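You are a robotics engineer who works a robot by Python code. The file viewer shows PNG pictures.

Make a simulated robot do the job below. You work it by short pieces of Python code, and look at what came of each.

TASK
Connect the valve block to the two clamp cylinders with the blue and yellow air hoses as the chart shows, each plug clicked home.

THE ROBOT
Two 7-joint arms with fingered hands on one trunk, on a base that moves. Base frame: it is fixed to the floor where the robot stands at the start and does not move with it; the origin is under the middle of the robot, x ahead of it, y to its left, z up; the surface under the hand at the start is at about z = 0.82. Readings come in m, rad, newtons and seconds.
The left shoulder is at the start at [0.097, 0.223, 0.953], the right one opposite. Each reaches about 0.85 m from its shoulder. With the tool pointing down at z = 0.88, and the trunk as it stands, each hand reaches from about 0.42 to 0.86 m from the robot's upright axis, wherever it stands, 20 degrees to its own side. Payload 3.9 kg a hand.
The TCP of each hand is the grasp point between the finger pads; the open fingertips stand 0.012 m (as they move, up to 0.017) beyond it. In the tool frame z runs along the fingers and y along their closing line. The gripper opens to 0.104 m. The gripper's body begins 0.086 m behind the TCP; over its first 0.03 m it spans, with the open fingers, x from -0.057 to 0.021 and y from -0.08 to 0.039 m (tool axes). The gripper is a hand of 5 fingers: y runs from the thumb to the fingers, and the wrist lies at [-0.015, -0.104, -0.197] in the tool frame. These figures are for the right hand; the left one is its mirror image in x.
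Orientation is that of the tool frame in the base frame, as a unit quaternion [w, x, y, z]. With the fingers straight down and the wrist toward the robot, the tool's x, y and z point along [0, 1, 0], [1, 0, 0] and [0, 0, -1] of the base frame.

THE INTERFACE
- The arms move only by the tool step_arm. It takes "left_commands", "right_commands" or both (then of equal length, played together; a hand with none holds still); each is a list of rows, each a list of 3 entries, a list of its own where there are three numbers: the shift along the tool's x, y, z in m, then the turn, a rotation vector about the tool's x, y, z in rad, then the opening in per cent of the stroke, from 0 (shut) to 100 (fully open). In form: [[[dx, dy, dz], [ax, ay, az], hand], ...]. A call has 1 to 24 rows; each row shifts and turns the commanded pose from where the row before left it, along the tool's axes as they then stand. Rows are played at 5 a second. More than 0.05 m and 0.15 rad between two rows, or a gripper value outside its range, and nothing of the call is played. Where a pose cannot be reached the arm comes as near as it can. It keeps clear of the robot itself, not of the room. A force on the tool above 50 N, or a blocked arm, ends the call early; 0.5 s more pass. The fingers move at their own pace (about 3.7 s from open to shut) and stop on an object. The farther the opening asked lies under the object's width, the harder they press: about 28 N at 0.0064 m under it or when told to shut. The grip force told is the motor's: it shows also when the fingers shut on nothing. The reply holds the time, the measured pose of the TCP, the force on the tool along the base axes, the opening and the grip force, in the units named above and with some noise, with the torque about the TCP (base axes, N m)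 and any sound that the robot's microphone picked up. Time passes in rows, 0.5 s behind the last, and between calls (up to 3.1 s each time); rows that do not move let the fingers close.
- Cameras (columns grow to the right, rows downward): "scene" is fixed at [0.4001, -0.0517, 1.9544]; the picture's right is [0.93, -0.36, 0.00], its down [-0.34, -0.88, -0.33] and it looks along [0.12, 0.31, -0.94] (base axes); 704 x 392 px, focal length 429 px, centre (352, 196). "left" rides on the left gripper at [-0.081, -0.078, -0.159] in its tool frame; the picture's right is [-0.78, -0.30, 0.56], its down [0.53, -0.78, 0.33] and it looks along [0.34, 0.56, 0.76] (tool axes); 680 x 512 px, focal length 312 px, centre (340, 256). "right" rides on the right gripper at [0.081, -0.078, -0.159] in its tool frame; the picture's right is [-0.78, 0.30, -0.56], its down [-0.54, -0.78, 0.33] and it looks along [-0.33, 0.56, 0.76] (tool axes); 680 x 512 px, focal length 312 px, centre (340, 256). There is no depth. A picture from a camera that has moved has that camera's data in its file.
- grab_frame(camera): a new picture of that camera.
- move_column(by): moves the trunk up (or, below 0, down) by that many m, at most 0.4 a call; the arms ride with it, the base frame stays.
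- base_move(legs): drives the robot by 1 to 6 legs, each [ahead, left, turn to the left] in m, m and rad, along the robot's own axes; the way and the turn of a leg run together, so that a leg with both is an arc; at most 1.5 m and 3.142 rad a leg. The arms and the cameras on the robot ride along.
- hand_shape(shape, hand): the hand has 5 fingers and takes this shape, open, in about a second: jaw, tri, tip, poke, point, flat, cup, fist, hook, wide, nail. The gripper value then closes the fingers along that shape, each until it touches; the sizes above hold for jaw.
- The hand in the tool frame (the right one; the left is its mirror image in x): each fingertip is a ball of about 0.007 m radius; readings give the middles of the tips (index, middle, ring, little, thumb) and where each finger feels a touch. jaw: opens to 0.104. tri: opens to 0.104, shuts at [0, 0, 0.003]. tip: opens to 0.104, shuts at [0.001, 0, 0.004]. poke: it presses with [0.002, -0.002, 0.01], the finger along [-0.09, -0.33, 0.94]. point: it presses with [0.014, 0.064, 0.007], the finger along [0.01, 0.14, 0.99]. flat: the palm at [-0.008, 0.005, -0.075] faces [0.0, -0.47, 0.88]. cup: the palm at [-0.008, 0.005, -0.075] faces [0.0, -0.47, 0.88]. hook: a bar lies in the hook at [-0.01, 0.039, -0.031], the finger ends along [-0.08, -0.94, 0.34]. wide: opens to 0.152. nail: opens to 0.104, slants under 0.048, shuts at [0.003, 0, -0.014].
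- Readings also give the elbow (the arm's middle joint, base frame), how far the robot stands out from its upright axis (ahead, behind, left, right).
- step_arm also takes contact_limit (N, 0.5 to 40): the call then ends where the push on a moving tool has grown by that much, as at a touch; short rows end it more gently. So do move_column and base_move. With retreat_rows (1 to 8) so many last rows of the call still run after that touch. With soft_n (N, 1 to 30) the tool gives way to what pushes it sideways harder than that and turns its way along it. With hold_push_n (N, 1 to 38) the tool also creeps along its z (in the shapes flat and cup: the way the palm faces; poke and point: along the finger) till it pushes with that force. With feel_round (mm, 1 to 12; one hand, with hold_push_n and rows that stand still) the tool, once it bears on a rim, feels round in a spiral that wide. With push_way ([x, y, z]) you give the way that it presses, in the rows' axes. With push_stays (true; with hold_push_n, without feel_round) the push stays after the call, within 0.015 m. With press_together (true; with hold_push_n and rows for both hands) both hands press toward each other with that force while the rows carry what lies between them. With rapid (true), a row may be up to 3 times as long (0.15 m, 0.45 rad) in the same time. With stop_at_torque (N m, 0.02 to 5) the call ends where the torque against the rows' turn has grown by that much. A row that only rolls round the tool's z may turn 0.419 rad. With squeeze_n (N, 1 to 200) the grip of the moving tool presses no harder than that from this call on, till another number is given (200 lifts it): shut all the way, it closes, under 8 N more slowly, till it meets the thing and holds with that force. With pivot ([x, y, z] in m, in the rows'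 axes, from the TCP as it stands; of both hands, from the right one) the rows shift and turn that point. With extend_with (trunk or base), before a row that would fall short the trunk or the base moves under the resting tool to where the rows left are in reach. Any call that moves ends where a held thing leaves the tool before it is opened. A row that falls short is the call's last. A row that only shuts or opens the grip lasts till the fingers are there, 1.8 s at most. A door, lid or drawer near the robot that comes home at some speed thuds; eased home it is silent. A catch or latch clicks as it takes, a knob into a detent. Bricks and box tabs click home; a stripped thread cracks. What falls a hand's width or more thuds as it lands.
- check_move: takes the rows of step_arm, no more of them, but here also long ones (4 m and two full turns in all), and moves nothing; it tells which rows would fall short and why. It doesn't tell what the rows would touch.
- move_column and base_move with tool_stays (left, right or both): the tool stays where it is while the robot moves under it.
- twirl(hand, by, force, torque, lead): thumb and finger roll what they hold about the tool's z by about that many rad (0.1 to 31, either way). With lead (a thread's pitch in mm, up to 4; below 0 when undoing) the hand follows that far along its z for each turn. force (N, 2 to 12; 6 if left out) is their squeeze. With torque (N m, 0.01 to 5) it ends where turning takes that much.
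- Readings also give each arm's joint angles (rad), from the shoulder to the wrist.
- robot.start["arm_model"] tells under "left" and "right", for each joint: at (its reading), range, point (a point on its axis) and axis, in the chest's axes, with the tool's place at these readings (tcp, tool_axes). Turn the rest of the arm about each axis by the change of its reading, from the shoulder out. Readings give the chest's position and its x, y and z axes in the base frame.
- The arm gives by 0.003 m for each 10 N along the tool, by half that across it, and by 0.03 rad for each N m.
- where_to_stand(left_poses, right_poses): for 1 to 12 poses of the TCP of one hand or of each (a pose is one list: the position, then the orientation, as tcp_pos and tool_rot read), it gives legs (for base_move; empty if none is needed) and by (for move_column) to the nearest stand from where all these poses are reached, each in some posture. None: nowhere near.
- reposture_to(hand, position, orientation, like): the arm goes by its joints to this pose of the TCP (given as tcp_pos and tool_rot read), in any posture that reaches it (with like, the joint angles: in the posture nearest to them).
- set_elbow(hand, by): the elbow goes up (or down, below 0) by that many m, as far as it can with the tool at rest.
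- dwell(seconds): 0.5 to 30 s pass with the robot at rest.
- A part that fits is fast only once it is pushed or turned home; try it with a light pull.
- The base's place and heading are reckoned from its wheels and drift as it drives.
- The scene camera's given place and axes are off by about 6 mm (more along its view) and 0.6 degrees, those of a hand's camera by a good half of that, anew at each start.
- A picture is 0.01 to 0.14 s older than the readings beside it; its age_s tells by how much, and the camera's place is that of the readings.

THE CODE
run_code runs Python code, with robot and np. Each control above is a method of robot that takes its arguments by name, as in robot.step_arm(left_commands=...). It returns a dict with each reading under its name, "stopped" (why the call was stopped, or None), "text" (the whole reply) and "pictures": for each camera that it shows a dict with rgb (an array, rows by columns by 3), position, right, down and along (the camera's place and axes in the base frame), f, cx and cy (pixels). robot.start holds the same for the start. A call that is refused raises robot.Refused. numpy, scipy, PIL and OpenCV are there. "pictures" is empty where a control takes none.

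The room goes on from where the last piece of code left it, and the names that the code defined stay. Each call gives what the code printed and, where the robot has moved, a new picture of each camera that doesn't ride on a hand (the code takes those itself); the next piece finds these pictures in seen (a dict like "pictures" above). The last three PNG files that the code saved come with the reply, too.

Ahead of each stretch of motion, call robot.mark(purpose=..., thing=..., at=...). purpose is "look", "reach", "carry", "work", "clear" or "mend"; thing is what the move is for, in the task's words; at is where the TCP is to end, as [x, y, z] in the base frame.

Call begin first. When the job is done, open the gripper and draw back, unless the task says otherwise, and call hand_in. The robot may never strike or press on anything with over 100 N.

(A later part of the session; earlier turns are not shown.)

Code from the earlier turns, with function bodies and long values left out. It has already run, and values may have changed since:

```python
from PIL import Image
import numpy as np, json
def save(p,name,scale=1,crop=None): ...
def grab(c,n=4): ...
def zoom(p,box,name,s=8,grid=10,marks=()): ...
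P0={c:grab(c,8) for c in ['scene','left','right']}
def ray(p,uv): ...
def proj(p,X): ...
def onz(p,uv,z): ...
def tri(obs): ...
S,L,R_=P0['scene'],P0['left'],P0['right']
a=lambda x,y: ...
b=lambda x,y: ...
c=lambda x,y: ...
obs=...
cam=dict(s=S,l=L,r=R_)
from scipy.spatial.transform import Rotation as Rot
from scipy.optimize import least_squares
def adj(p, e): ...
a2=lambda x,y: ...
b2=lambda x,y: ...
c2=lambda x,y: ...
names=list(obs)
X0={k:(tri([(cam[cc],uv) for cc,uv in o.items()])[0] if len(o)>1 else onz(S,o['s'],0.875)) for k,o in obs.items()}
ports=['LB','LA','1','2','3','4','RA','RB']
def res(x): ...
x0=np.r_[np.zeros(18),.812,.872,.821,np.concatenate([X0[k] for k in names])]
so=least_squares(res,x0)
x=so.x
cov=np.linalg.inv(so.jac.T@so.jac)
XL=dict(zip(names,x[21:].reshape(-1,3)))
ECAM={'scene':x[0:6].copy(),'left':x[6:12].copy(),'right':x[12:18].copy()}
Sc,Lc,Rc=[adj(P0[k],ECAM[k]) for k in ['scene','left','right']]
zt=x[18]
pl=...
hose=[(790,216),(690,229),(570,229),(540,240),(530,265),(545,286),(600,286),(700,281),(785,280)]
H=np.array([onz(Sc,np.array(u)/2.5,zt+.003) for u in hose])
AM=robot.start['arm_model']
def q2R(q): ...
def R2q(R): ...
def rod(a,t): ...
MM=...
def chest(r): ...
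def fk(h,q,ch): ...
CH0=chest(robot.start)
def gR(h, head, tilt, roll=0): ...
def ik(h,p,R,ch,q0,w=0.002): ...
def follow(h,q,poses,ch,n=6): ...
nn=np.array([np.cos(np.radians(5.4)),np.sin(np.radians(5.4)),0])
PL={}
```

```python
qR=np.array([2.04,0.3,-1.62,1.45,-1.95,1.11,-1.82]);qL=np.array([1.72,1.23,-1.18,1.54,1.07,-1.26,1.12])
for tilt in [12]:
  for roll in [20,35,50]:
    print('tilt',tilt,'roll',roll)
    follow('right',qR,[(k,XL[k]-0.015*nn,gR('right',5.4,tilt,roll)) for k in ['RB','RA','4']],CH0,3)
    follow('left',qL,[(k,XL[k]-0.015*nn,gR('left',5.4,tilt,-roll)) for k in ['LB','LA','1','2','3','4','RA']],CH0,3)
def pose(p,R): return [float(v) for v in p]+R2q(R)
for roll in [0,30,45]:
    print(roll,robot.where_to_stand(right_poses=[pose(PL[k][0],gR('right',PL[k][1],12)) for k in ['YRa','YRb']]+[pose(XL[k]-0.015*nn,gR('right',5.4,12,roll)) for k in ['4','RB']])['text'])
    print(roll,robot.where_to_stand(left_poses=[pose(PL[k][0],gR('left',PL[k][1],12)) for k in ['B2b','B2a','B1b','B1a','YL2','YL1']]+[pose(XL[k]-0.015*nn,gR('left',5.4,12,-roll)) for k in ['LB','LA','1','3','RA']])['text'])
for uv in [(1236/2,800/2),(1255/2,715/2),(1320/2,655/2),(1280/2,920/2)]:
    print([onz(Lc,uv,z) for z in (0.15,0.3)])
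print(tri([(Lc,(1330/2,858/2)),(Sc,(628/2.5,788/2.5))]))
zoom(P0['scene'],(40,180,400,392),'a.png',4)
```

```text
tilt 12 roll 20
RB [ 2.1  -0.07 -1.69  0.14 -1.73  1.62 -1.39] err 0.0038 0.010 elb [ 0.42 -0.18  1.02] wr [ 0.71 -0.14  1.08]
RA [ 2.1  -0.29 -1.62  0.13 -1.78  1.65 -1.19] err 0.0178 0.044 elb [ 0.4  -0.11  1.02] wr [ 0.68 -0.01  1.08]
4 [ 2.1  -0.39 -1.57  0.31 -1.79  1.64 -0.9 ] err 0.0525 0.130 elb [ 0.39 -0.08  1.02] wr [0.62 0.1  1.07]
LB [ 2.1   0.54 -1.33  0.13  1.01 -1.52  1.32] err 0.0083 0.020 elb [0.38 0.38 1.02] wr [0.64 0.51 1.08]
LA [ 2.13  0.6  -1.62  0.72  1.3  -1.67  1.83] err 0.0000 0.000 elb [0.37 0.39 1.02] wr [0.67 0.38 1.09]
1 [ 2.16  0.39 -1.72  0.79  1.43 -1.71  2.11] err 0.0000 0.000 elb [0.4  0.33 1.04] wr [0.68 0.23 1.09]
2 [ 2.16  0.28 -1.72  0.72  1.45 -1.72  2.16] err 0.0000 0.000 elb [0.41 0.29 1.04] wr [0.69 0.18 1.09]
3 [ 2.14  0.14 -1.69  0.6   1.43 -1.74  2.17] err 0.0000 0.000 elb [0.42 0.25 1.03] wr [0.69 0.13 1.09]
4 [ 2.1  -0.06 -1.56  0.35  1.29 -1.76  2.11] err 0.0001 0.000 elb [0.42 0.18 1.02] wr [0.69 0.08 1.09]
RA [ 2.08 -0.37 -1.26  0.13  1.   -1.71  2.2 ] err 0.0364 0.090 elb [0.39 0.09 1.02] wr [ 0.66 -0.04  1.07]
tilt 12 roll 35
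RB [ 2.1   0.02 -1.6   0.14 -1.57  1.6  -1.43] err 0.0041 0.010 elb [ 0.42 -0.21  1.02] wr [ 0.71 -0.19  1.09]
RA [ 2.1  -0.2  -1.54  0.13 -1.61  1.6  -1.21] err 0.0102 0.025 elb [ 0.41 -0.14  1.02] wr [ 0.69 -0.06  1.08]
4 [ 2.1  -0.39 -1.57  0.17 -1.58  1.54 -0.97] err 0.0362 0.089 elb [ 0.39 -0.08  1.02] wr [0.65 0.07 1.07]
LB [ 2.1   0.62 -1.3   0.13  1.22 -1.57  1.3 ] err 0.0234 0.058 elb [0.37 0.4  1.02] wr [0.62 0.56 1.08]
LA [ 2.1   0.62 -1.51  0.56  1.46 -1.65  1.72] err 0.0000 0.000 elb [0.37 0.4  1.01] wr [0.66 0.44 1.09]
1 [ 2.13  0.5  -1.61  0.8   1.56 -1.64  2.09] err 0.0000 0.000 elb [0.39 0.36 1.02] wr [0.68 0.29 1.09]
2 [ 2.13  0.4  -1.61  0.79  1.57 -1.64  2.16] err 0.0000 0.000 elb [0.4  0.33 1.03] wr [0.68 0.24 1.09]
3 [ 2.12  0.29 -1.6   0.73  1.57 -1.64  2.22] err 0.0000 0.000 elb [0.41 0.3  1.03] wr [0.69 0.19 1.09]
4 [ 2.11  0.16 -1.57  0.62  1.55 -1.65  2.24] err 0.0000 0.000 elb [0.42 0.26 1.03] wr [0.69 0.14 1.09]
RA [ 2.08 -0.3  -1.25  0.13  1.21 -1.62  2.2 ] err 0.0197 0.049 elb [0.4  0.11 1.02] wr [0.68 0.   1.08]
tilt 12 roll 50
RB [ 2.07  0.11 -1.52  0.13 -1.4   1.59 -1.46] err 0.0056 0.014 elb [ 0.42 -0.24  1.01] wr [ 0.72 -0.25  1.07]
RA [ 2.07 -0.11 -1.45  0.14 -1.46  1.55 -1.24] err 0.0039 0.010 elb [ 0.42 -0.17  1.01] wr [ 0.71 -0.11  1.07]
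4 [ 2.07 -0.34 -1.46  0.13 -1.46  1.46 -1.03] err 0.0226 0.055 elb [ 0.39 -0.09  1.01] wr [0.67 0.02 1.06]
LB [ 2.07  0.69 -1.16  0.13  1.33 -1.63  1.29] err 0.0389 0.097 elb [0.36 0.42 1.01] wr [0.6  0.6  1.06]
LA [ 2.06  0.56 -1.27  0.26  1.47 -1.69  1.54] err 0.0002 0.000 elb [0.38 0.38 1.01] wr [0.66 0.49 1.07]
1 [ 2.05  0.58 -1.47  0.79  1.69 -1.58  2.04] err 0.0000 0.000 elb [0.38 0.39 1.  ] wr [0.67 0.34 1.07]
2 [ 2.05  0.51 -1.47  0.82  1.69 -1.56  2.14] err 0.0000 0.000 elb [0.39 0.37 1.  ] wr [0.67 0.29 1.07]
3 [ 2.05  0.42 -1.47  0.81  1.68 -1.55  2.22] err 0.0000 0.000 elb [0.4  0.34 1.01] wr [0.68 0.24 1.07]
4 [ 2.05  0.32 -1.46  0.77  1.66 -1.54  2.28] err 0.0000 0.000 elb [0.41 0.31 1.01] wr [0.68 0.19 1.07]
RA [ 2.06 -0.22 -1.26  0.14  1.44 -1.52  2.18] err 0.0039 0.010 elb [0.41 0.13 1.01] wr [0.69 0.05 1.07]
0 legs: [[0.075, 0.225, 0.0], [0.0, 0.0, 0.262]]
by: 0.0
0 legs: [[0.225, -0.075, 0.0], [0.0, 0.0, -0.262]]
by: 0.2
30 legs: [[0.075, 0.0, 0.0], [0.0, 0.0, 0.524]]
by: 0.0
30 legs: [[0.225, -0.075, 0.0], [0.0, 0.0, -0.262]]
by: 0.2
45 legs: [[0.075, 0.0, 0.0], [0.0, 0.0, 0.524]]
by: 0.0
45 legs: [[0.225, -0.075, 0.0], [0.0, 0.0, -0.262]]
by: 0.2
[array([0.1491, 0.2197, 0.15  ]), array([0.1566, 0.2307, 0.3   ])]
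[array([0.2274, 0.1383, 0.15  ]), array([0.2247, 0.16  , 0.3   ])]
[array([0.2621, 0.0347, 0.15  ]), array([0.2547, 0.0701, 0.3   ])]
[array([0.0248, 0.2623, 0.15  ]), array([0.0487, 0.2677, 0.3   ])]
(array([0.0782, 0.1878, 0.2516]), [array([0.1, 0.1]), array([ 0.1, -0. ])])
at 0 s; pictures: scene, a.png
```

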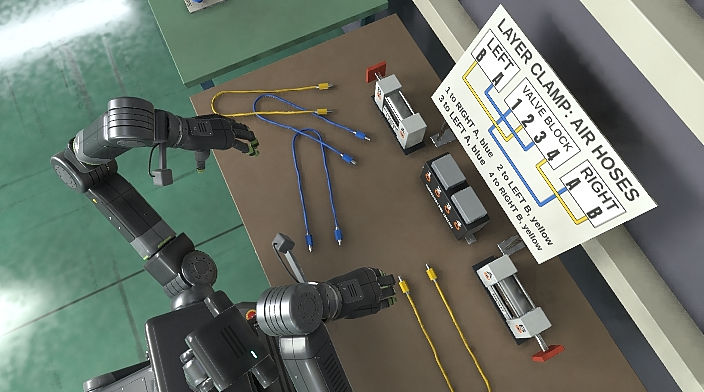

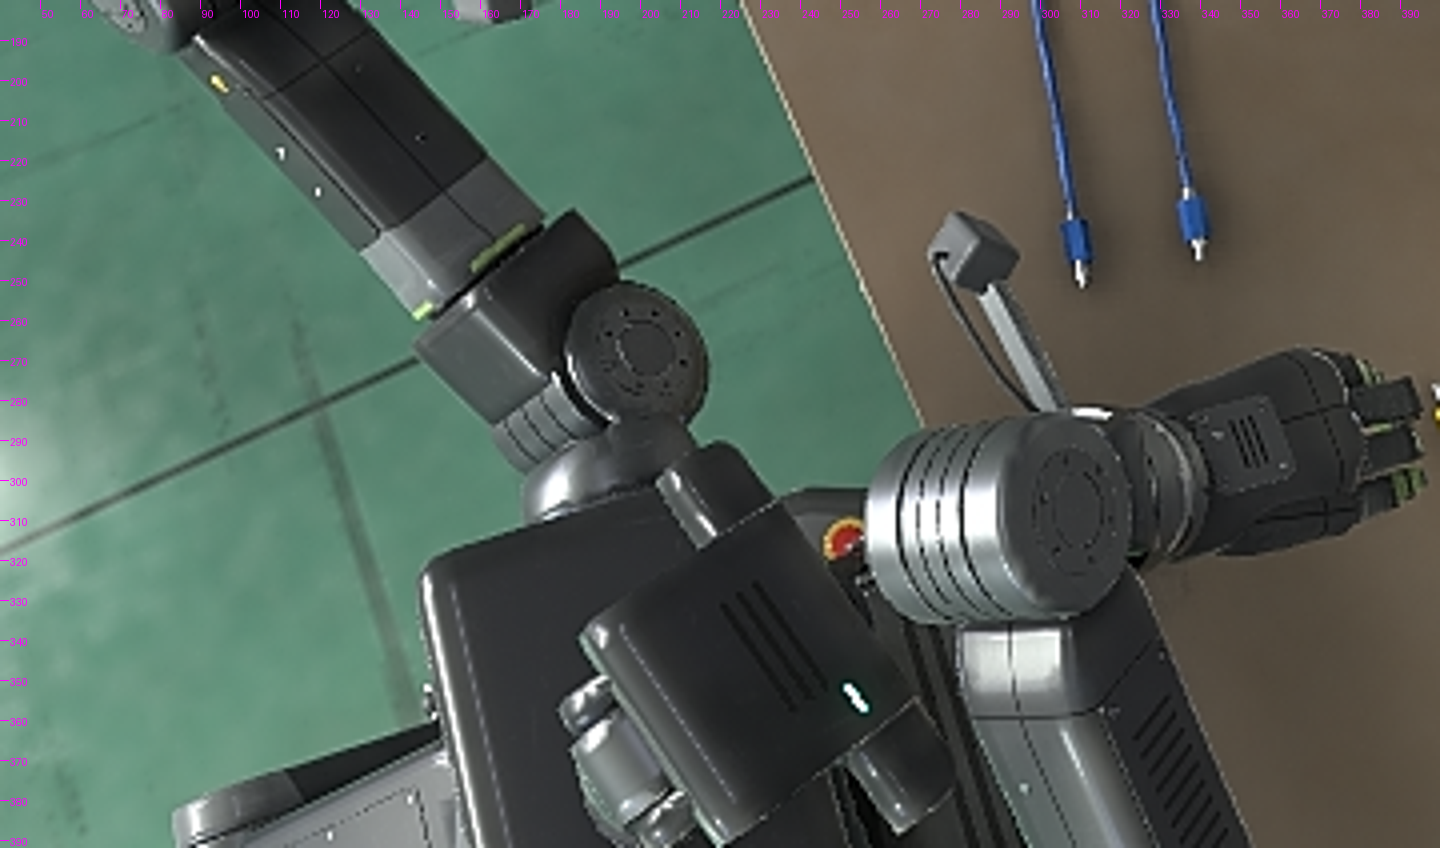

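```python
TILT=25
follow('left',qL,[(k,PL[k][0],gR('left',PL[k][1],TILT)) for k in ['B2b','B2a','B1b','B1a','YL2','YL1']],CH0,3)
for roll in [0,20,40]:
    print('roll',roll)
    follow('right',qR,[(k,XL[k]-0.015*nn,gR('right',5.4,TILT,roll)) for k in ['RB','RA','4']],CH0,3)
    follow('left',qL,[(k,XL[k]-0.015*nn,gR('left',5.4,TILT,-roll)) for k in ['LB','LA','1','2','3','RA']],CH0,3)
from scipy.interpolate import PchipInterpolator, CubicSpline
ST=dict(robot.start)
def upd(r,show=None):
    for k,v in r.items():
        if k not in('pictures',): ST[k]=v
    if show:
        print('\n'.join(l for l in r['text'].split('\n') if not l.startswith('right_' if show=='left' else 'left_')))
    return r
def cur(h): return np.array(ST[h+'_tcp_pos'],float),q2R(ST[h+'_tool_rot'])
def path(h,wps,v=0.035,w=0.11,ease=True,start=None,nmin=2):
    # wps: list of (p,R,opening%); a smooth path through them, as rows
    p0,R0=start if start is not None else cur(h)
    ps=[p0]+[np.array(x[0],float) for x in wps];Rs=[R0]+[x[1] for x in wps]
    seg=[max(np.linalg.norm(ps[i+1]-ps[i])/v,Rot.from_matrix(Rs[i].T@Rs[i+1]).magnitude()/w,0.3) for i in range(len(wps))]
    s=np.r_[0,np.cumsum(seg)]
    fp=PchipInterpolator(s,np.array(ps));fr=PchipInterpolator(s,np.array([Rot.from_matrix(R@R0.T).as_rotvec() for R in Rs]))
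    n=max(nmin,int(np.ceil(s[-1]*(1.15 if ease else 1))))
    while True:
        u=np.linspace(0,1,n+1)
        if ease: u=0.45*u+0.55*(3*u**2-2*u**3)
        rows=[];pp,RR=p0,R0;ok=True
        for t in u[1:]*s[-1]:
            t=min(t,s[-1]);p=fp(t);R=Rot.from_rotvec(fr(t)).as_matrix()@R0
            d=RR.T@(p-pp);a_=Rot.from_matrix(RR.T@R).as_rotvec()
            if np.linalg.norm(d)>0.049 or np.linalg.norm(a_)>0.147: ok=False
            rows.append([d.tolist(),a_.tolist(),float(wps[min(max(np.searchsorted(s,t-1e-9)-1,0),len(wps)-1)][2])]);pp,RR=p,R
        if ok: return rows
        n+=1
def chk(h,rows): return robot.check_move(**{h+'_commands':rows})['text']
def run(h,rows,show=True,**kw):
    return upd(robot.step_arm(**{h+'_commands':rows},**kw),h if show else None)
def still(n,g): return [[[0,0,0],[0,0,0],float(g)] for _ in range(n)]
UP=np.array([0,0,1.])
Rg=gR('left',PL['B1b'][1],TILT)
rows=path('left',[(PL['B1b'][0]+0.08*UP,Rg,35)])
print(len(rows),chk('left',rows))
print(ik('left',PL['B1b'][0]+0.14*UP,Rg,CH0,qL))
```

```text
B2b [ 1.33  1.73 -0.89  2.47  1.67 -0.83  0.75] err 0.0000 0.000 elb [0.07 0.55 0.98] wr [0.3  0.35 0.99]
B2a [ 1.39  1.4  -0.89  2.24  1.54 -1.02  0.8 ] err 0.0000 0.000 elb [0.17 0.54 0.93] wr [0.38 0.34 0.99]
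B1b [ 1.39  1.46 -0.9   1.9   1.18 -1.09  1.25] err 0.0000 0.000 elb [0.15 0.55 0.94] wr [0.43 0.45 0.99]
B1a [ 1.54  1.3  -1.02  1.57  1.14 -1.11  1.15] err 0.0000 0.000 elb [0.2  0.53 0.93] wr [0.49 0.49 0.99]
YL2 [ 1.31  1.52 -0.85  1.66  0.97 -1.23  1.58] err 0.0000 0.000 elb [0.13 0.55 0.95] wr [0.43 0.53 0.99]
YL1 [ 1.54  1.37 -1.    1.26  0.94 -1.18  1.39] err 0.0000 0.000 elb [0.18 0.54 0.93] wr [0.47 0.6  0.99]
roll 0
RB [ 2.16  0.1  -1.89  0.79 -1.94  1.6  -0.88] err 0.0000 0.000 elb [ 0.42 -0.24  1.04] wr [ 0.67 -0.07  1.04]
RA [ 2.06 -0.39 -1.7   0.18 -2.12  1.63 -1.02] err 0.0030 0.007 elb [ 0.39 -0.08  1.  ] wr [0.65 0.07 1.04]
4 [ 2.05 -0.39 -1.57  0.53 -2.19  1.73 -0.73] err 0.0558 0.139 elb [ 0.39 -0.08  1.  ] wr [0.58 0.15 1.04]
LB [ 1.95  0.86 -1.36  0.99  0.74 -1.55  1.84] err 0.0000 0.000 elb [0.33 0.46 0.97] wr [0.62 0.45 1.04]
LA [ 2.08  0.71 -1.63  1.17  0.91 -1.7   2.18] err 0.0000 0.000 elb [0.36 0.42 1.  ] wr [0.63 0.3  1.04]
1 [ 2.16  0.4  -1.8   1.09  1.11 -1.76  2.41] err 0.0000 0.000 elb [0.4  0.33 1.03] wr [0.65 0.16 1.04]
2 [ 2.16  0.26 -1.82  1.    1.15 -1.77  2.44] err 0.0000 0.000 elb [0.41 0.29 1.04] wr [0.65 0.11 1.04]
3 [ 2.14  0.12 -1.81  0.86  1.16 -1.79  2.44] err 0.0000 0.000 elb [0.42 0.24 1.03] wr [0.66 0.06 1.04]
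RA [ 2.04 -0.39 -1.57  0.32  0.91 -1.77  2.37] err 0.0377 0.094 elb [0.39 0.08 1.  ] wr [ 0.63 -0.1   1.04]
roll 20
RB [ 2.15  0.24 -1.75  0.82 -1.76  1.5  -0.89] err 0.0000 0.000 elb [ 0.41 -0.28  1.03] wr [ 0.67 -0.14  1.07]
RA [ 2.13 -0.12 -1.72  0.53 -1.76  1.56 -0.82] err 0.0000 0.000 elb [ 0.41 -0.16  1.03] wr [0.66 0.01 1.07]
4 [ 2.09 -0.39 -1.57  0.39 -1.91  1.57 -0.71] err 0.0313 0.077 elb [ 0.39 -0.08  1.01] wr [0.61 0.12 1.06]
LB [ 2.01  0.85 -1.34  0.75  1.07 -1.49  1.73] err 0.0000 0.000 elb [0.33 0.46 0.99] wr [0.61 0.51 1.07]
LA [ 2.08  0.78 -1.53  1.09  1.17 -1.59  2.14] err 0.0000 0.000 elb [0.34 0.44 1.  ] wr [0.63 0.37 1.07]
1 [ 2.13  0.54 -1.64  1.13  1.26 -1.64  2.42] err 0.0000 0.000 elb [0.38 0.37 1.02] wr [0.64 0.22 1.07]
2 [ 2.14  0.43 -1.67  1.08  1.29 -1.65  2.49] err 0.0000 0.000 elb [0.4  0.34 1.03] wr [0.64 0.17 1.07]
3 [ 2.14  0.3  -1.68  1.    1.31 -1.66  2.53] err 0.0000 0.000 elb [0.41 0.3  1.03] wr [0.65 0.12 1.07]
RA [ 2.08 -0.39 -1.54  0.16  1.16 -1.62  2.38] err 0.0144 0.035 elb [0.39 0.08 1.01] wr [ 0.65 -0.06  1.06]
roll 40
RB [ 2.09  0.36 -1.6   0.81 -1.58  1.42 -0.93] err 0.0000 0.000 elb [ 0.41 -0.32  1.02] wr [ 0.68 -0.21  1.07]
RA [ 2.1   0.08 -1.61  0.73 -1.58  1.42 -0.74] err 0.0000 0.000 elb [ 0.42 -0.23  1.02] wr [ 0.67 -0.06  1.07]
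4 [ 2.09 -0.39 -1.57  0.21 -1.62  1.42 -0.78] err 0.0086 0.020 elb [ 0.39 -0.08  1.01] wr [0.64 0.07 1.07]
LB [ 2.06  0.67 -0.99  0.17  1.06 -1.5   1.41] err 0.0009 0.002 elb [0.36 0.41 1.01] wr [0.61 0.58 1.07]
LA [ 2.03  0.84 -1.42  0.97  1.43 -1.51  2.06] err 0.0000 0.000 elb [0.33 0.46 0.99] wr [0.62 0.44 1.07]
1 [ 2.05  0.67 -1.48  1.14  1.43 -1.51  2.4 ] err 0.0000 0.000 elb [0.36 0.41 1.  ] wr [0.63 0.29 1.07]
2 [ 2.06  0.58 -1.49  1.13  1.43 -1.51  2.49] err 0.0000 0.000 elb [0.38 0.39 1.  ] wr [0.64 0.24 1.07]
3 [ 2.06  0.47 -1.5   1.1   1.42 -1.52  2.56] err 0.0000 0.000 elb [0.39 0.35 1.01] wr [0.64 0.19 1.07]
RA [ 2.05 -0.13 -1.41  0.52  1.3  -1.52  2.58] err 0.0000 0.000 elb [0.42 0.16 1.01] wr [ 0.66 -0.    1.07]
13 every row is in reach
left fingertips at the last pose, as now bent (base frame): [[0.62, 0.455, 0.901], [0.612, 0.468, 0.893], [0.603, 0.482, 0.889], [0.588, 0.498, 0.9], [0.522, 0.392, 0.899]]
(array([ 1.9815,  1.3361, -1.0963,  1.7396,  1.3283, -1.4548,  1.1281]), np.float64(3.933689731378317e-06), np.float64(1.8284836747607888e-05))
at 0 s; pictures: scene
```

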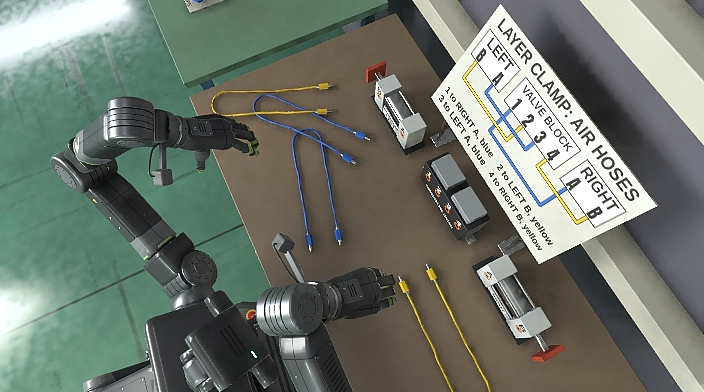

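```python
def longrows(h,wps,start=None):
    pp,RR=start if start is not None else cur(h);rows=[]
    for p,R,g in wps:
        rows.append([(RR.T@(np.array(p)-pp)).tolist(),Rot.from_matrix(RR.T@R).as_rotvec().tolist(),float(g)]);pp,RR=np.array(p),R
    return rows
Ri=gR('left',5.4,TILT,-30)
w=[(PL['B1b'][0]+0.08*UP,Rg,35),(PL['B1b'][0],Rg,35),(PL['B1b'][0]+0.06*UP,Rg,35),(XL['3']-0.06*nn,Ri,35),(XL['3']-0.01*nn,Ri,35)]
print(chk('left',longrows('left',w)))
```

```text
left hand would fall short: row 4, 5 (row 4: joint 2 at its end (1 is at the shoulder); short by 0.025 m and 0.087 rad; another posture of the arm reaches the last pose; with extend_with the robot looks for a place from which the rows are in reach)
left fingertips at the last pose, as now bent (base frame): [[0.748, 0.222, 0.843], [0.734, 0.217, 0.836], [0.717, 0.215, 0.832], [0.695, 0.216, 0.843], [0.752, 0.12, 0.9]]
at 0 s; pictures: scene
```

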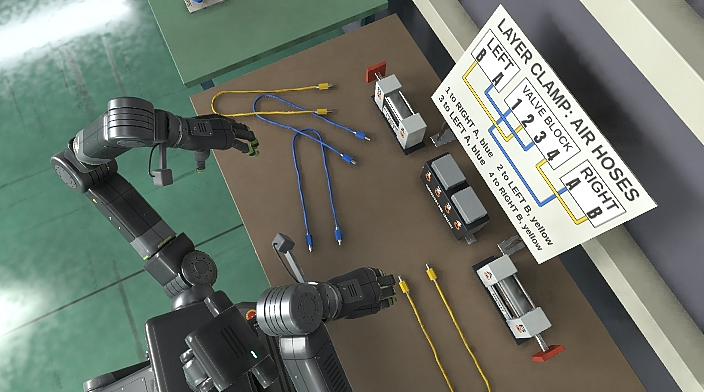

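```python
pre=PL['B1b'][0]+0.12*UP
robot.mark(purpose='reach',thing='blue air hose plug',at=[float(v) for v in PL['B1b'][0]])
upd(robot.hand_shape(shape='tip',hand='left'),'left')
ql=ik('left',pre,Rg,CH0,qL)[0]
upd(robot.reposture_to(hand='left',position=pre.tolist(),orientation=R2q(Rg),like=ql.tolist()),'left')
PICS={'s0':P0['scene'],'l0':P0['left'],'r0':P0['right']}
def snap(name,c,n=4):
    p=grab(c,n);p['cam']=c
    if c!='scene': p['tcp']=cur(c);p['tips']=np.array(ST[c+'_fingertips'])
    PICS[name]=p;return p
for k,c_ in [('s0','scene'),('l0','left'),('r0','right')]:PICS[k]['cam']=c_
save(snap('l1','left'),'l.png',2);save(snap('r1','right'),'r.png',2)
print(chk('left',longrows('left',w)))
```

```text
time: 0.9
left_tcp_pos: [0.2854, 0.3847, 1.1304]
left_tool_rot: [0.0, 0.707, 0.707, -0.002]
left_force: [0.4, 0.2, 0.6]
left_ft_torque: [-0.02, 0.03, 0.0]
left_width: 0.1035
left_grip_force: 0.0
left_shape: tip
left_fingertips: [[0.0005, 0.0585, 0.0028], [0.0089, -0.0023, -0.0438], [0.0253, -0.0074, -0.0498], [0.0353, -0.0092, -0.0553], [-0.0006, -0.0594, 0.002]]
left_joint angles: [1.011, 2.162, 0.311, 1.808, 2.241, -1.735, 0.375]
left_elbow: [-0.0081, 0.4913, 1.1107]
trunk travel left (down, up): [-0.094, 0.298]
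robot x, y, heading: [0.0005, 0.0001, -0.004]
stands out: [0.511, 0.448, 0.571, 0.314]
chest position: [0.0613, 0.0023, 0.9645]
chest axes: [[0.9511, -0.0006, -0.3089], [0.0, 1.0, -0.0019], [0.3089, 0.0018, 0.9511]]
time: 4.5
left_tcp_pos: [0.5715, 0.4267, 0.9404]
left_tool_rot: [0.193, 0.446, 0.868, -0.101]
left_force: [-0.2, 0.3, -0.9]
left_ft_torque: [0.01, 0.0, -0.01]
left_width: 0.1041
left_grip_force: 0.0
left_shape: tip
left_fingertips: [[0.0004, 0.0579, 0.0018], [0.0088, -0.0035, -0.0464], [0.0254, -0.0073, -0.0548], [0.0365, -0.0075, -0.0605], [-0.0003, -0.0596, 0.0015]]
left_joint angles: [1.976, 1.367, -1.134, 1.777, 1.328, -1.407, 1.152]
left_elbow: [0.183, 0.5392, 0.9662]
trunk travel left (down, up): [-0.094, 0.298]
robot x, y, heading: [0.0005, 0.0001, -0.004]
stands out: [0.631, 0.448, 0.608, 0.313]
chest position: [0.0628, 0.002, 0.9621]
chest axes: [[0.9493, -0.0007, -0.3143], [0.0, 1.0, -0.0022], [0.3143, 0.002, 0.9493]]
every row is in reach
left fingertips at the last pose, as now bent (base frame): [[0.743, 0.222, 0.84], [0.717, 0.186, 0.906], [0.7, 0.182, 0.908], [0.687, 0.18, 0.909], [0.753, 0.12, 0.899]]
at 5 s; pictures: scene, l.png, r.png
```

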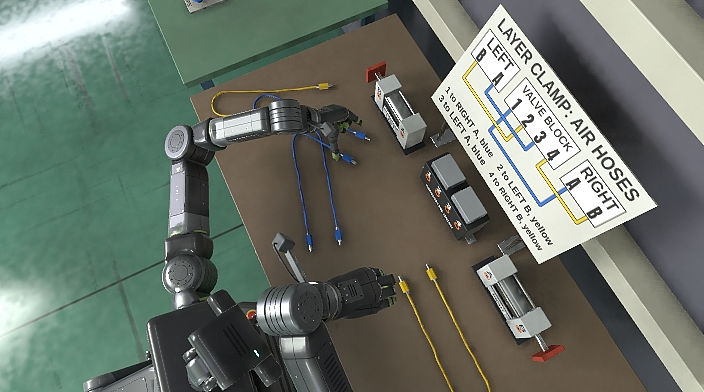

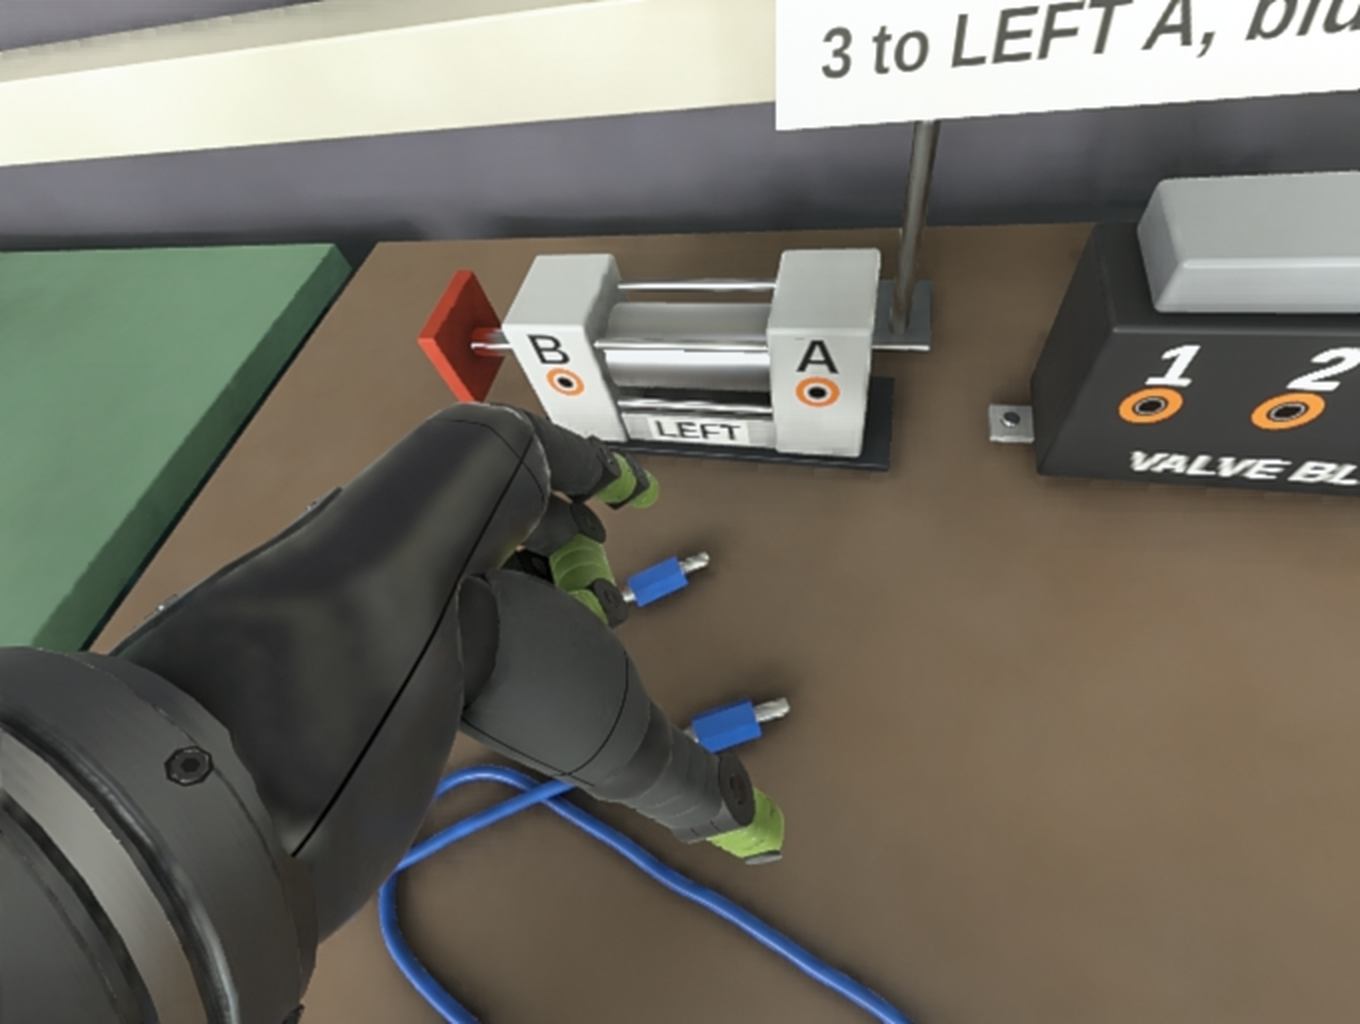

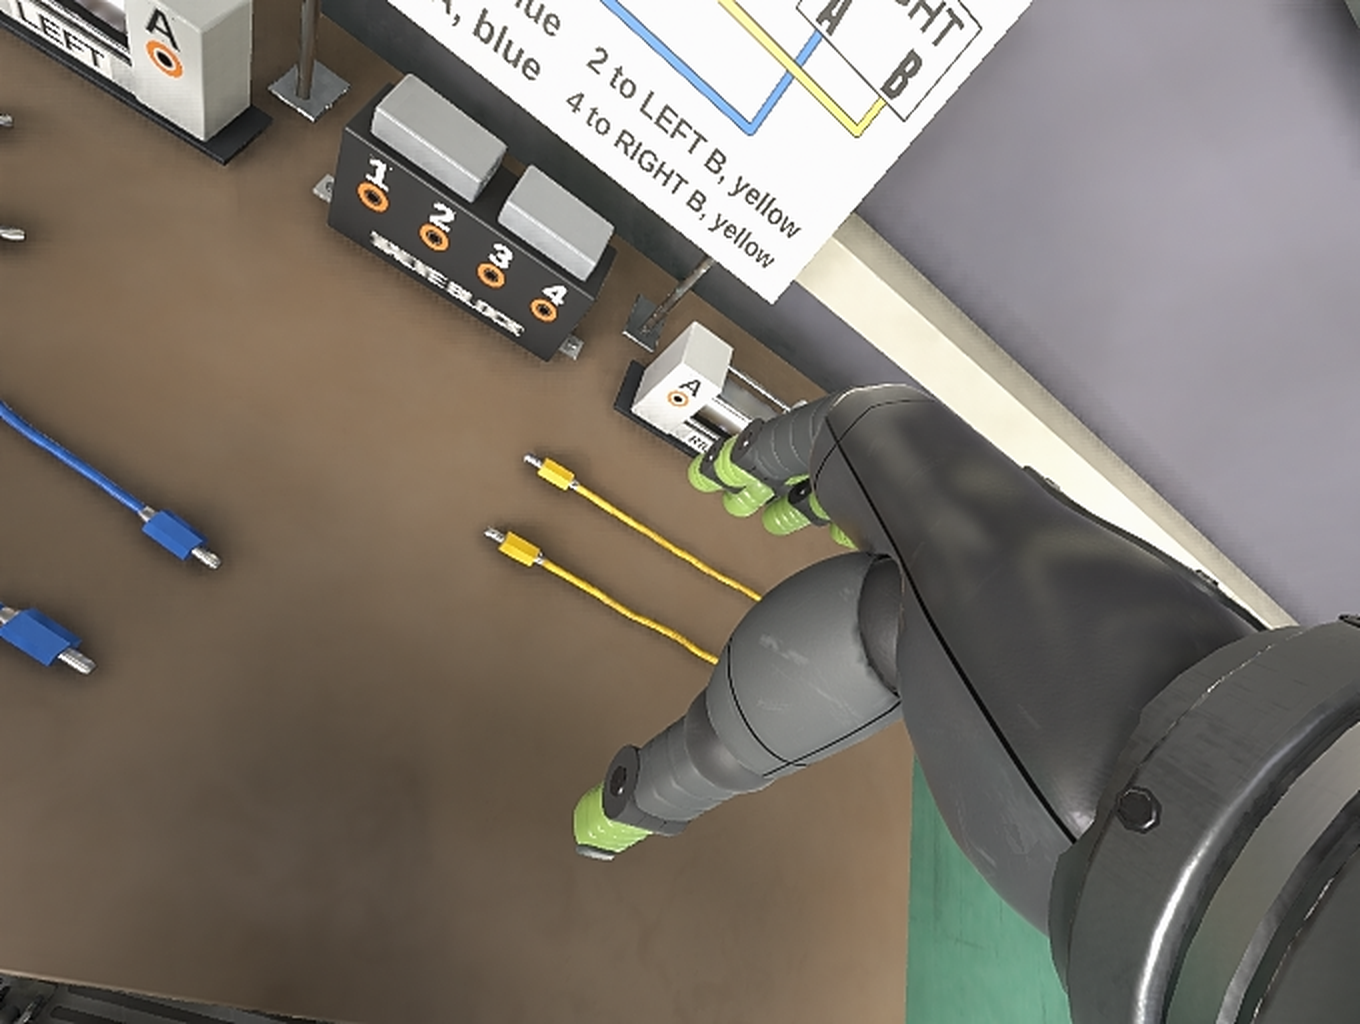

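```python
import cv2
from scipy import ndimage as ndi
tt=np.cross(UP,nn)
def CAM(name):
    p=PICS[name] if isinstance(name,str) else name
    return adj(p,ECAM[p['cam']])
def projN(p,X):
    v=X-np.array(p['position']);z=v@np.array(p['along'])
    return np.stack([p['cx']+p['f']*(v@np.array(p['right']))/z,p['cy']+p['f']*(v@np.array(p['down']))/z],-1)
def rect(p,C,e1,e2,half=0.02,step=0.0002):
    g=np.arange(-half,half+1e-9,step);U,V=np.meshgrid(g,g);uv=projN(p,C+U[...,None]*e1+V[...,None]*e2)-0.5
    return cv2.remap(p['rgb'],uv[...,0].astype('f4'),uv[...,1].astype('f4'),cv2.INTER_CUBIC),U,V
def ring(name,k,C=None):
    p=CAM(name);C=XL[k].copy() if C is None else C.copy()
    for it in range(3):
        im,U,V=rect(p,C,-tt,-UP);f=im.astype(float);o=f[...,0]-f[...,2]
        o=np.clip(o/np.percentile(o,96)-0.3,0,0.4)*(np.hypot(U,V)<(0.019 if it==0 else 0.0135))
        C=C-tt*(o*U).sum()/o.sum()-UP*(o*V).sum()/o.sum()
    im=rect(p,C,-tt,-UP)[0].copy();cv2.circle(im,(100,100),55,(0,255,0),1);cv2.circle(im,(100,100),1,(0,255,0),1)
    return proj(p,C),im
OBS={}
for k,o in obs.items():
    for cc,uv in o.items(): OBS[(cc+'0',k)]=np.array(uv,float)
def addrings(name,ks):
    ims=[]
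    for k in ks:
        uv,im=ring(name,k);print(name,k,uv,'pred diff',uv-proj(CAM(name),XL[k]));OBS[(name,k)]=uv;ims.append(im)
    return ims
ims=addrings('l0',['LB','LA','1','2','3','4'])+addrings('r0',['LA','1','2','3','4','RA'])+addrings('l1',['LB','LA','1','2'])
def sheet(ims,name,n=6):
    ims=list(ims)
    while len(ims)%n:ims.append(np.zeros_like(ims[0]))
    Image.fromarray(np.vstack([np.hstack(ims[i:i+n]) for i in range(0,len(ims),n)])).save(name)
sheet(ims,'a.png')
zoom(PICS['l1'],(290,220,410,440),'b.png',6)
zoom(PICS['l1'],(370,40,680,260),'c.png',4)
```

```text
l0 LB [286.1776 199.7598] pred diff [0.161  0.2699]
l0 LA [333.0269 154.9619] pred diff [-0.0339 -0.0052]
l0 1 [388.3423 102.4128] pred diff [0.0398 0.2018]
l0 2 [409.1027  82.5627] pred diff [0.1548 0.2004]
l0 3 [430.9346  61.7215] pred diff [0.1231 0.4092]
l0 4 [453.928   39.7121] pred diff [0.0066 0.3151]
r0 LA [82.5868 30.1757] pred diff [ 0.1229 -0.0779]
r0 1 [186.6007  99.1509] pred diff [0.0585 0.0604]
r0 2 [217.135  119.2654] pred diff [0.0949 0.1676]
r0 3 [245.5372 138.0266] pred diff [-0.0273  0.2298]
r0 4 [271.9457 155.4636] pred diff [0.0622 0.0948]
r0 RA [338.979  199.8102] pred diff [0.349  0.5516]
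l1 LB [282.78   191.1611] pred diff [-2.9799  0.4557]
l1 LA [408.6989 196.1289] pred diff [-1.8176 -0.2769]
l1 1 [575.0156 203.013 ] pred diff [-0.2485 -0.0189]
l1 2 [643.5705 205.7984] pred diff [1.0174 0.3283]
at 5 s; pictures: a.png, b.png, c.png
```

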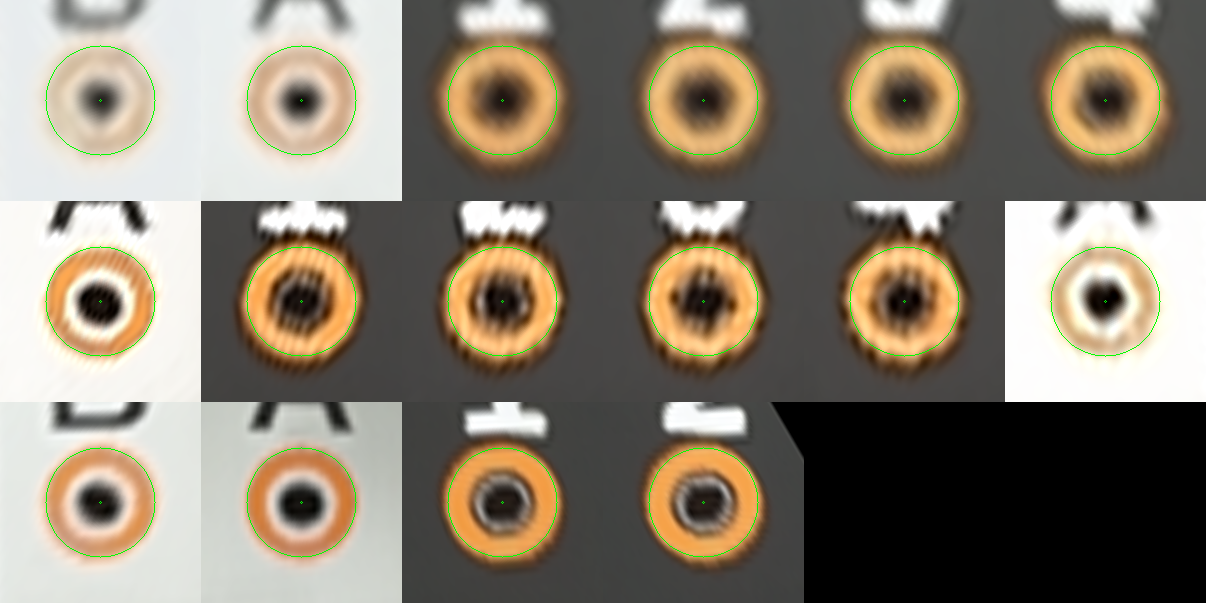

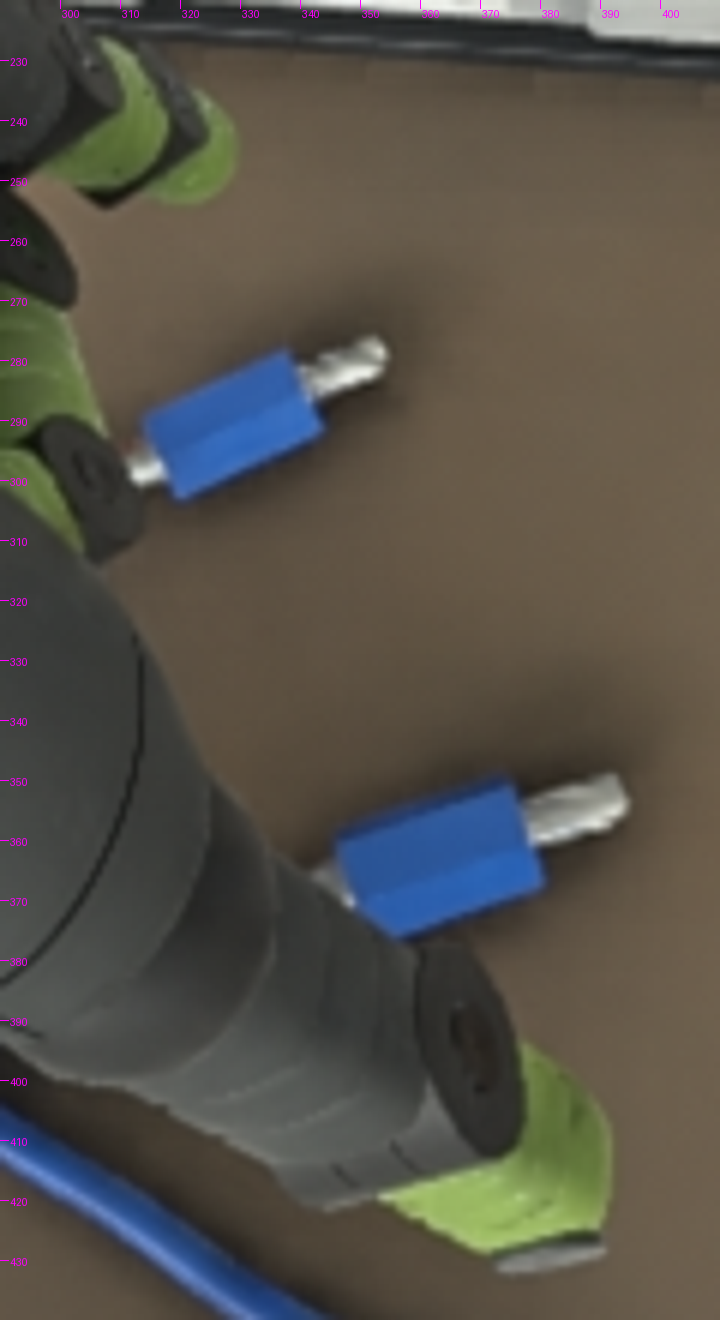

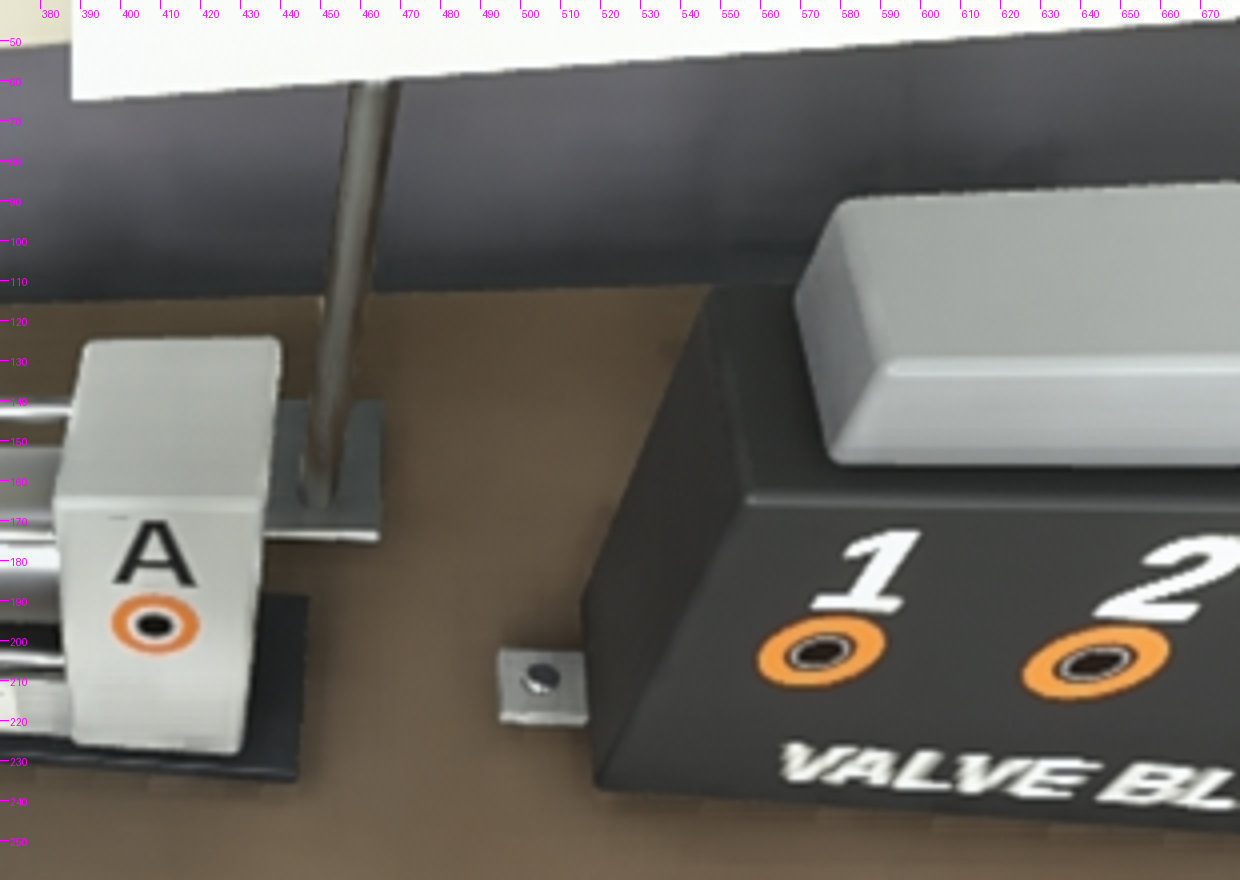

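```python
zb=lambda x,y:(290+x/6,220+y/6); zc=lambda x,y:(370+x/4,40+y/4)
for k,uv in dict(ch_bl=zc(72,102),lc_base=zc(297,783),vb_bl=zc(595,788),vb_tl=zc(748,498),lc_top=zc(265,503),B1a_tip=zb(384,351),B1b_tip=zb(624,795)).items(): OBS[('l1',k)]=np.array(uv)
OBS[('l0','B1a_tip')]=np.array(b(509,1022));OBS[('l0','B1b_tip')]=np.array(b(683,1047))
OBS[('s0','B1a_tip')]=np.array(a(480,540));OBS[('s0','B1b_tip')]=np.array(a(396,683))
XL['B1a_tip']=np.array([.6544,.4587,.82]);XL['B1b_tip']=np.array([.5883,.4026,.82])
EXTRA=[]
PE={}
def BA(verbose=True):
    global zt,nn,tt,YAW
    lm=sorted({k for _,k in OBS});pn=sorted({n for n,_ in OBS if PICS[n]['cam']!='scene'});cams=['scene','left','right']
    byp={n:([lm.index(k) for (m,k) in OBS if m==n],np.array([OBS[(m,k)] for (m,k) in OBS if m==n]),np.array([1/(0.2 if PICS[n]['cam']!='scene' else 0.4) if k in ports else 1/0.8 for (m,k) in OBS if m==n])) for n in {n for n,_ in OBS}}
    def un(x): return dict(zip(cams,x[:18].reshape(3,6))),x[18:23],dict(zip(pn,x[23:23+6*len(pn)].reshape(-1,6))),x[23+6*len(pn):].reshape(-1,3)
    def res(x):
        E,(zt_,zp,zq,yaw,d0),PEx,XX=un(x);X=dict(zip(lm,XX));r=[]
        for n,(idx,uv,w_) in byp.items():
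            e=E[PICS[n]['cam']]+(PEx[n] if n in PEx else 0)
            r+=list(((projN(adj(PICS[n],e),XX[idx])-uv)*w_[:,None]).ravel())
        r+=list(E['scene']/np.array([.005,.005,.01,.008,.008,.008]))
        for k in cams[1:]: r+=list(E[k]/np.array([.003,.003,.004,.005,.005,.005]))
        for n in pn: r+=list(PEx[n]/np.array([.0005]*3+[.0012]*3)/PICS[n].get('loose',1))
        n_=np.array([np.cos(yaw),np.sin(yaw),0])
        for k in ports: r+=[(X[k][2]-zp)/0.0003,(X[k]@n_-d0)/0.0004]
        for k in ['vb_bl','vb_br','lc_base','rc_base']: r.append((X[k][2]-zt_)/0.0007)
        for k in lm:
            if k.endswith('_tip'): r.append((X[k][2]-zq)/0.001)
        r.append((zq-zt_-0.008)/0.001)
        for fn in EXTRA: r.append(fn(X,zt_))
        return np.array(r)
    x0=np.r_[np.concatenate([ECAM[k] for k in cams]),zt,zt+.06,zt+.008,0.094,XL['1']@nn,np.zeros(6*len(pn)),np.concatenate([XL[k] for k in lm])]
    so=least_squares(res,x0,x_scale=0.001,loss='soft_l1',f_scale=2);E,g,PEx,XX=un(so.x)
    sd=np.sqrt(np.diag(np.linalg.inv(so.jac.T@so.jac)))
    ECAM.update({k:E[k].copy() for k in E});XL.update(dict(zip(lm,XX.copy())));PE.update(PEx);zt=g[0];YAW=np.degrees(g[3]);nn=np.array([np.cos(g[3]),np.sin(g[3]),0]);tt=np.cross(UP,nn)
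    print('cost',round(so.cost,1),'n',len(so.fun)-len(x0),'g',g,'sd',sd[18:23],'yaw',YAW)
    if verbose:
        for i,k in enumerate(cams):print(k,E[k],sd[6*i:6*i+6])
        for k in ports:print(k,XL[k],round(XL[k]@tt,4))
BA()
print(XL['B1a_tip'],XL['B1b_tip'],PE)
p=CAM('l1')
for nm,uv,h in [('topfront_near',zb(527,843),.016),('side front',zb(546,886),.008),('side rear',zb(397,938),.008),('far front',zb(509,776),.008),('far rear',zb(334,836),.016),('root',zb(530,826),.008),('tip',zb(624,795),.008)]:print(nm,onz(p,uv,zt+h))
```

```text
cost 14.0 n 97 g [0.8175 0.8761 0.8256 0.0968 0.765 ] sd [0.003  0.0028 0.0031 0.0038 0.0029] yaw 5.544417819781554
scene [-0.0011  0.001   0.0031  0.     -0.0029 -0.0025] [0.0044 0.0042 0.0043 0.0036 0.004  0.0038]
left [ 0.0005  0.0013 -0.0007  0.0011 -0.0057  0.0029] [0.0021 0.0019 0.0028 0.0028 0.0028 0.0029]
right [-0.0024 -0.0005 -0.0015  0.0016 -0.0043 -0.0041] [0.0024 0.0022 0.0027 0.0038 0.0035 0.003 ]
LB [0.7144 0.5584 0.8761] 0.4868
LA [0.7279 0.4194 0.8761] 0.3471
1 [0.7418 0.2749 0.876 ] 0.2019
2 [0.7466 0.2251 0.8761] 0.152
3 [0.7515 0.1753 0.8761] 0.1019
4 [0.7564 0.1254 0.8761] 0.0517
RA [ 0.7705 -0.0194  0.8761] -0.0938
RB [ 0.7839 -0.1581  0.8761] -0.2331
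[0.6493 0.4614 0.8256] [0.5841 0.403  0.8256] {'l0': array([-0.0001, -0.    , -0.0001,  0.0002, -0.0005, -0.    ]), 'l1': array([ 0.0001,  0.0001,  0.0001, -0.0001,  0.0002,  0.0002]), 'r0': array([-0.0001, -0.    , -0.    ,  0.0001, -0.0002, -0.0002])}
topfront_near [0.5715 0.4147 0.8335]
side front [0.5679 0.4115 0.8255]
side rear [0.5545 0.4311 0.8255]
far front [0.5823 0.421  0.8255]
far rear [0.5647 0.443  0.8335]
root [0.5758 0.416  0.8255]
tip [0.5842 0.4034 0.8255]
at 5 s; pictures: none, as the robot has not moved
```

```python
def hd(a): return np.array([np.cos(np.radians(a)),np.sin(np.radians(a)),0])
C=np.array([0.5683,0.4272,zt+0.008]);head=-56
Rg=gR('left',head,TILT)
tg=C-Rg@np.array([0,0,0.007])
r=run('left',path('left',[(tg+0.03*UP,Rg,34)],v=0.012))
save(snap('l2','left'),'l.png',2)
zoom(PICS['l2'],(290,230,450,390),'b.png',7)
```

```text
time: 6.6
left_tcp_pos: [0.5655, 0.4313, 0.862]
left_tool_rot: [0.191, 0.458, 0.862, -0.101]
left_force: [-0.7, 0.1, -0.3]
left_ft_torque: [0.01, 0.02, -0.02]
left_width: 0.0345
left_grip_force: 0.0
left_shape: tip
left_fingertips: [[-0.0005, 0.0245, 0.0036], [0.0088, -0.0035, -0.0464], [0.0253, -0.0071, -0.0562], [0.0365, -0.0076, -0.0621], [-0.0002, -0.0261, 0.0028]]
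left_joint angles: [1.801, 1.477, -1.199, 1.876, 1.285, -1.171, 1.176]
left_elbow: [0.1474, 0.5452, 0.9543]
left joints allow a turn about the tool's z of: [2.618, -2.618]
trunk travel left (down, up): [-0.094, 0.298]
robot x, y, heading: [0.0005, 0.0001, -0.004]
stands out: [0.605, 0.448, 0.613, 0.313]
chest position: [0.0627, 0.002, 0.9621]
chest axes: [[0.9494, -0.0007, -0.3142], [0.0, 1.0, -0.0022], [0.3142, 0.0021, 0.9494]]
at 7 s; pictures: scene, l.png, b.png
```

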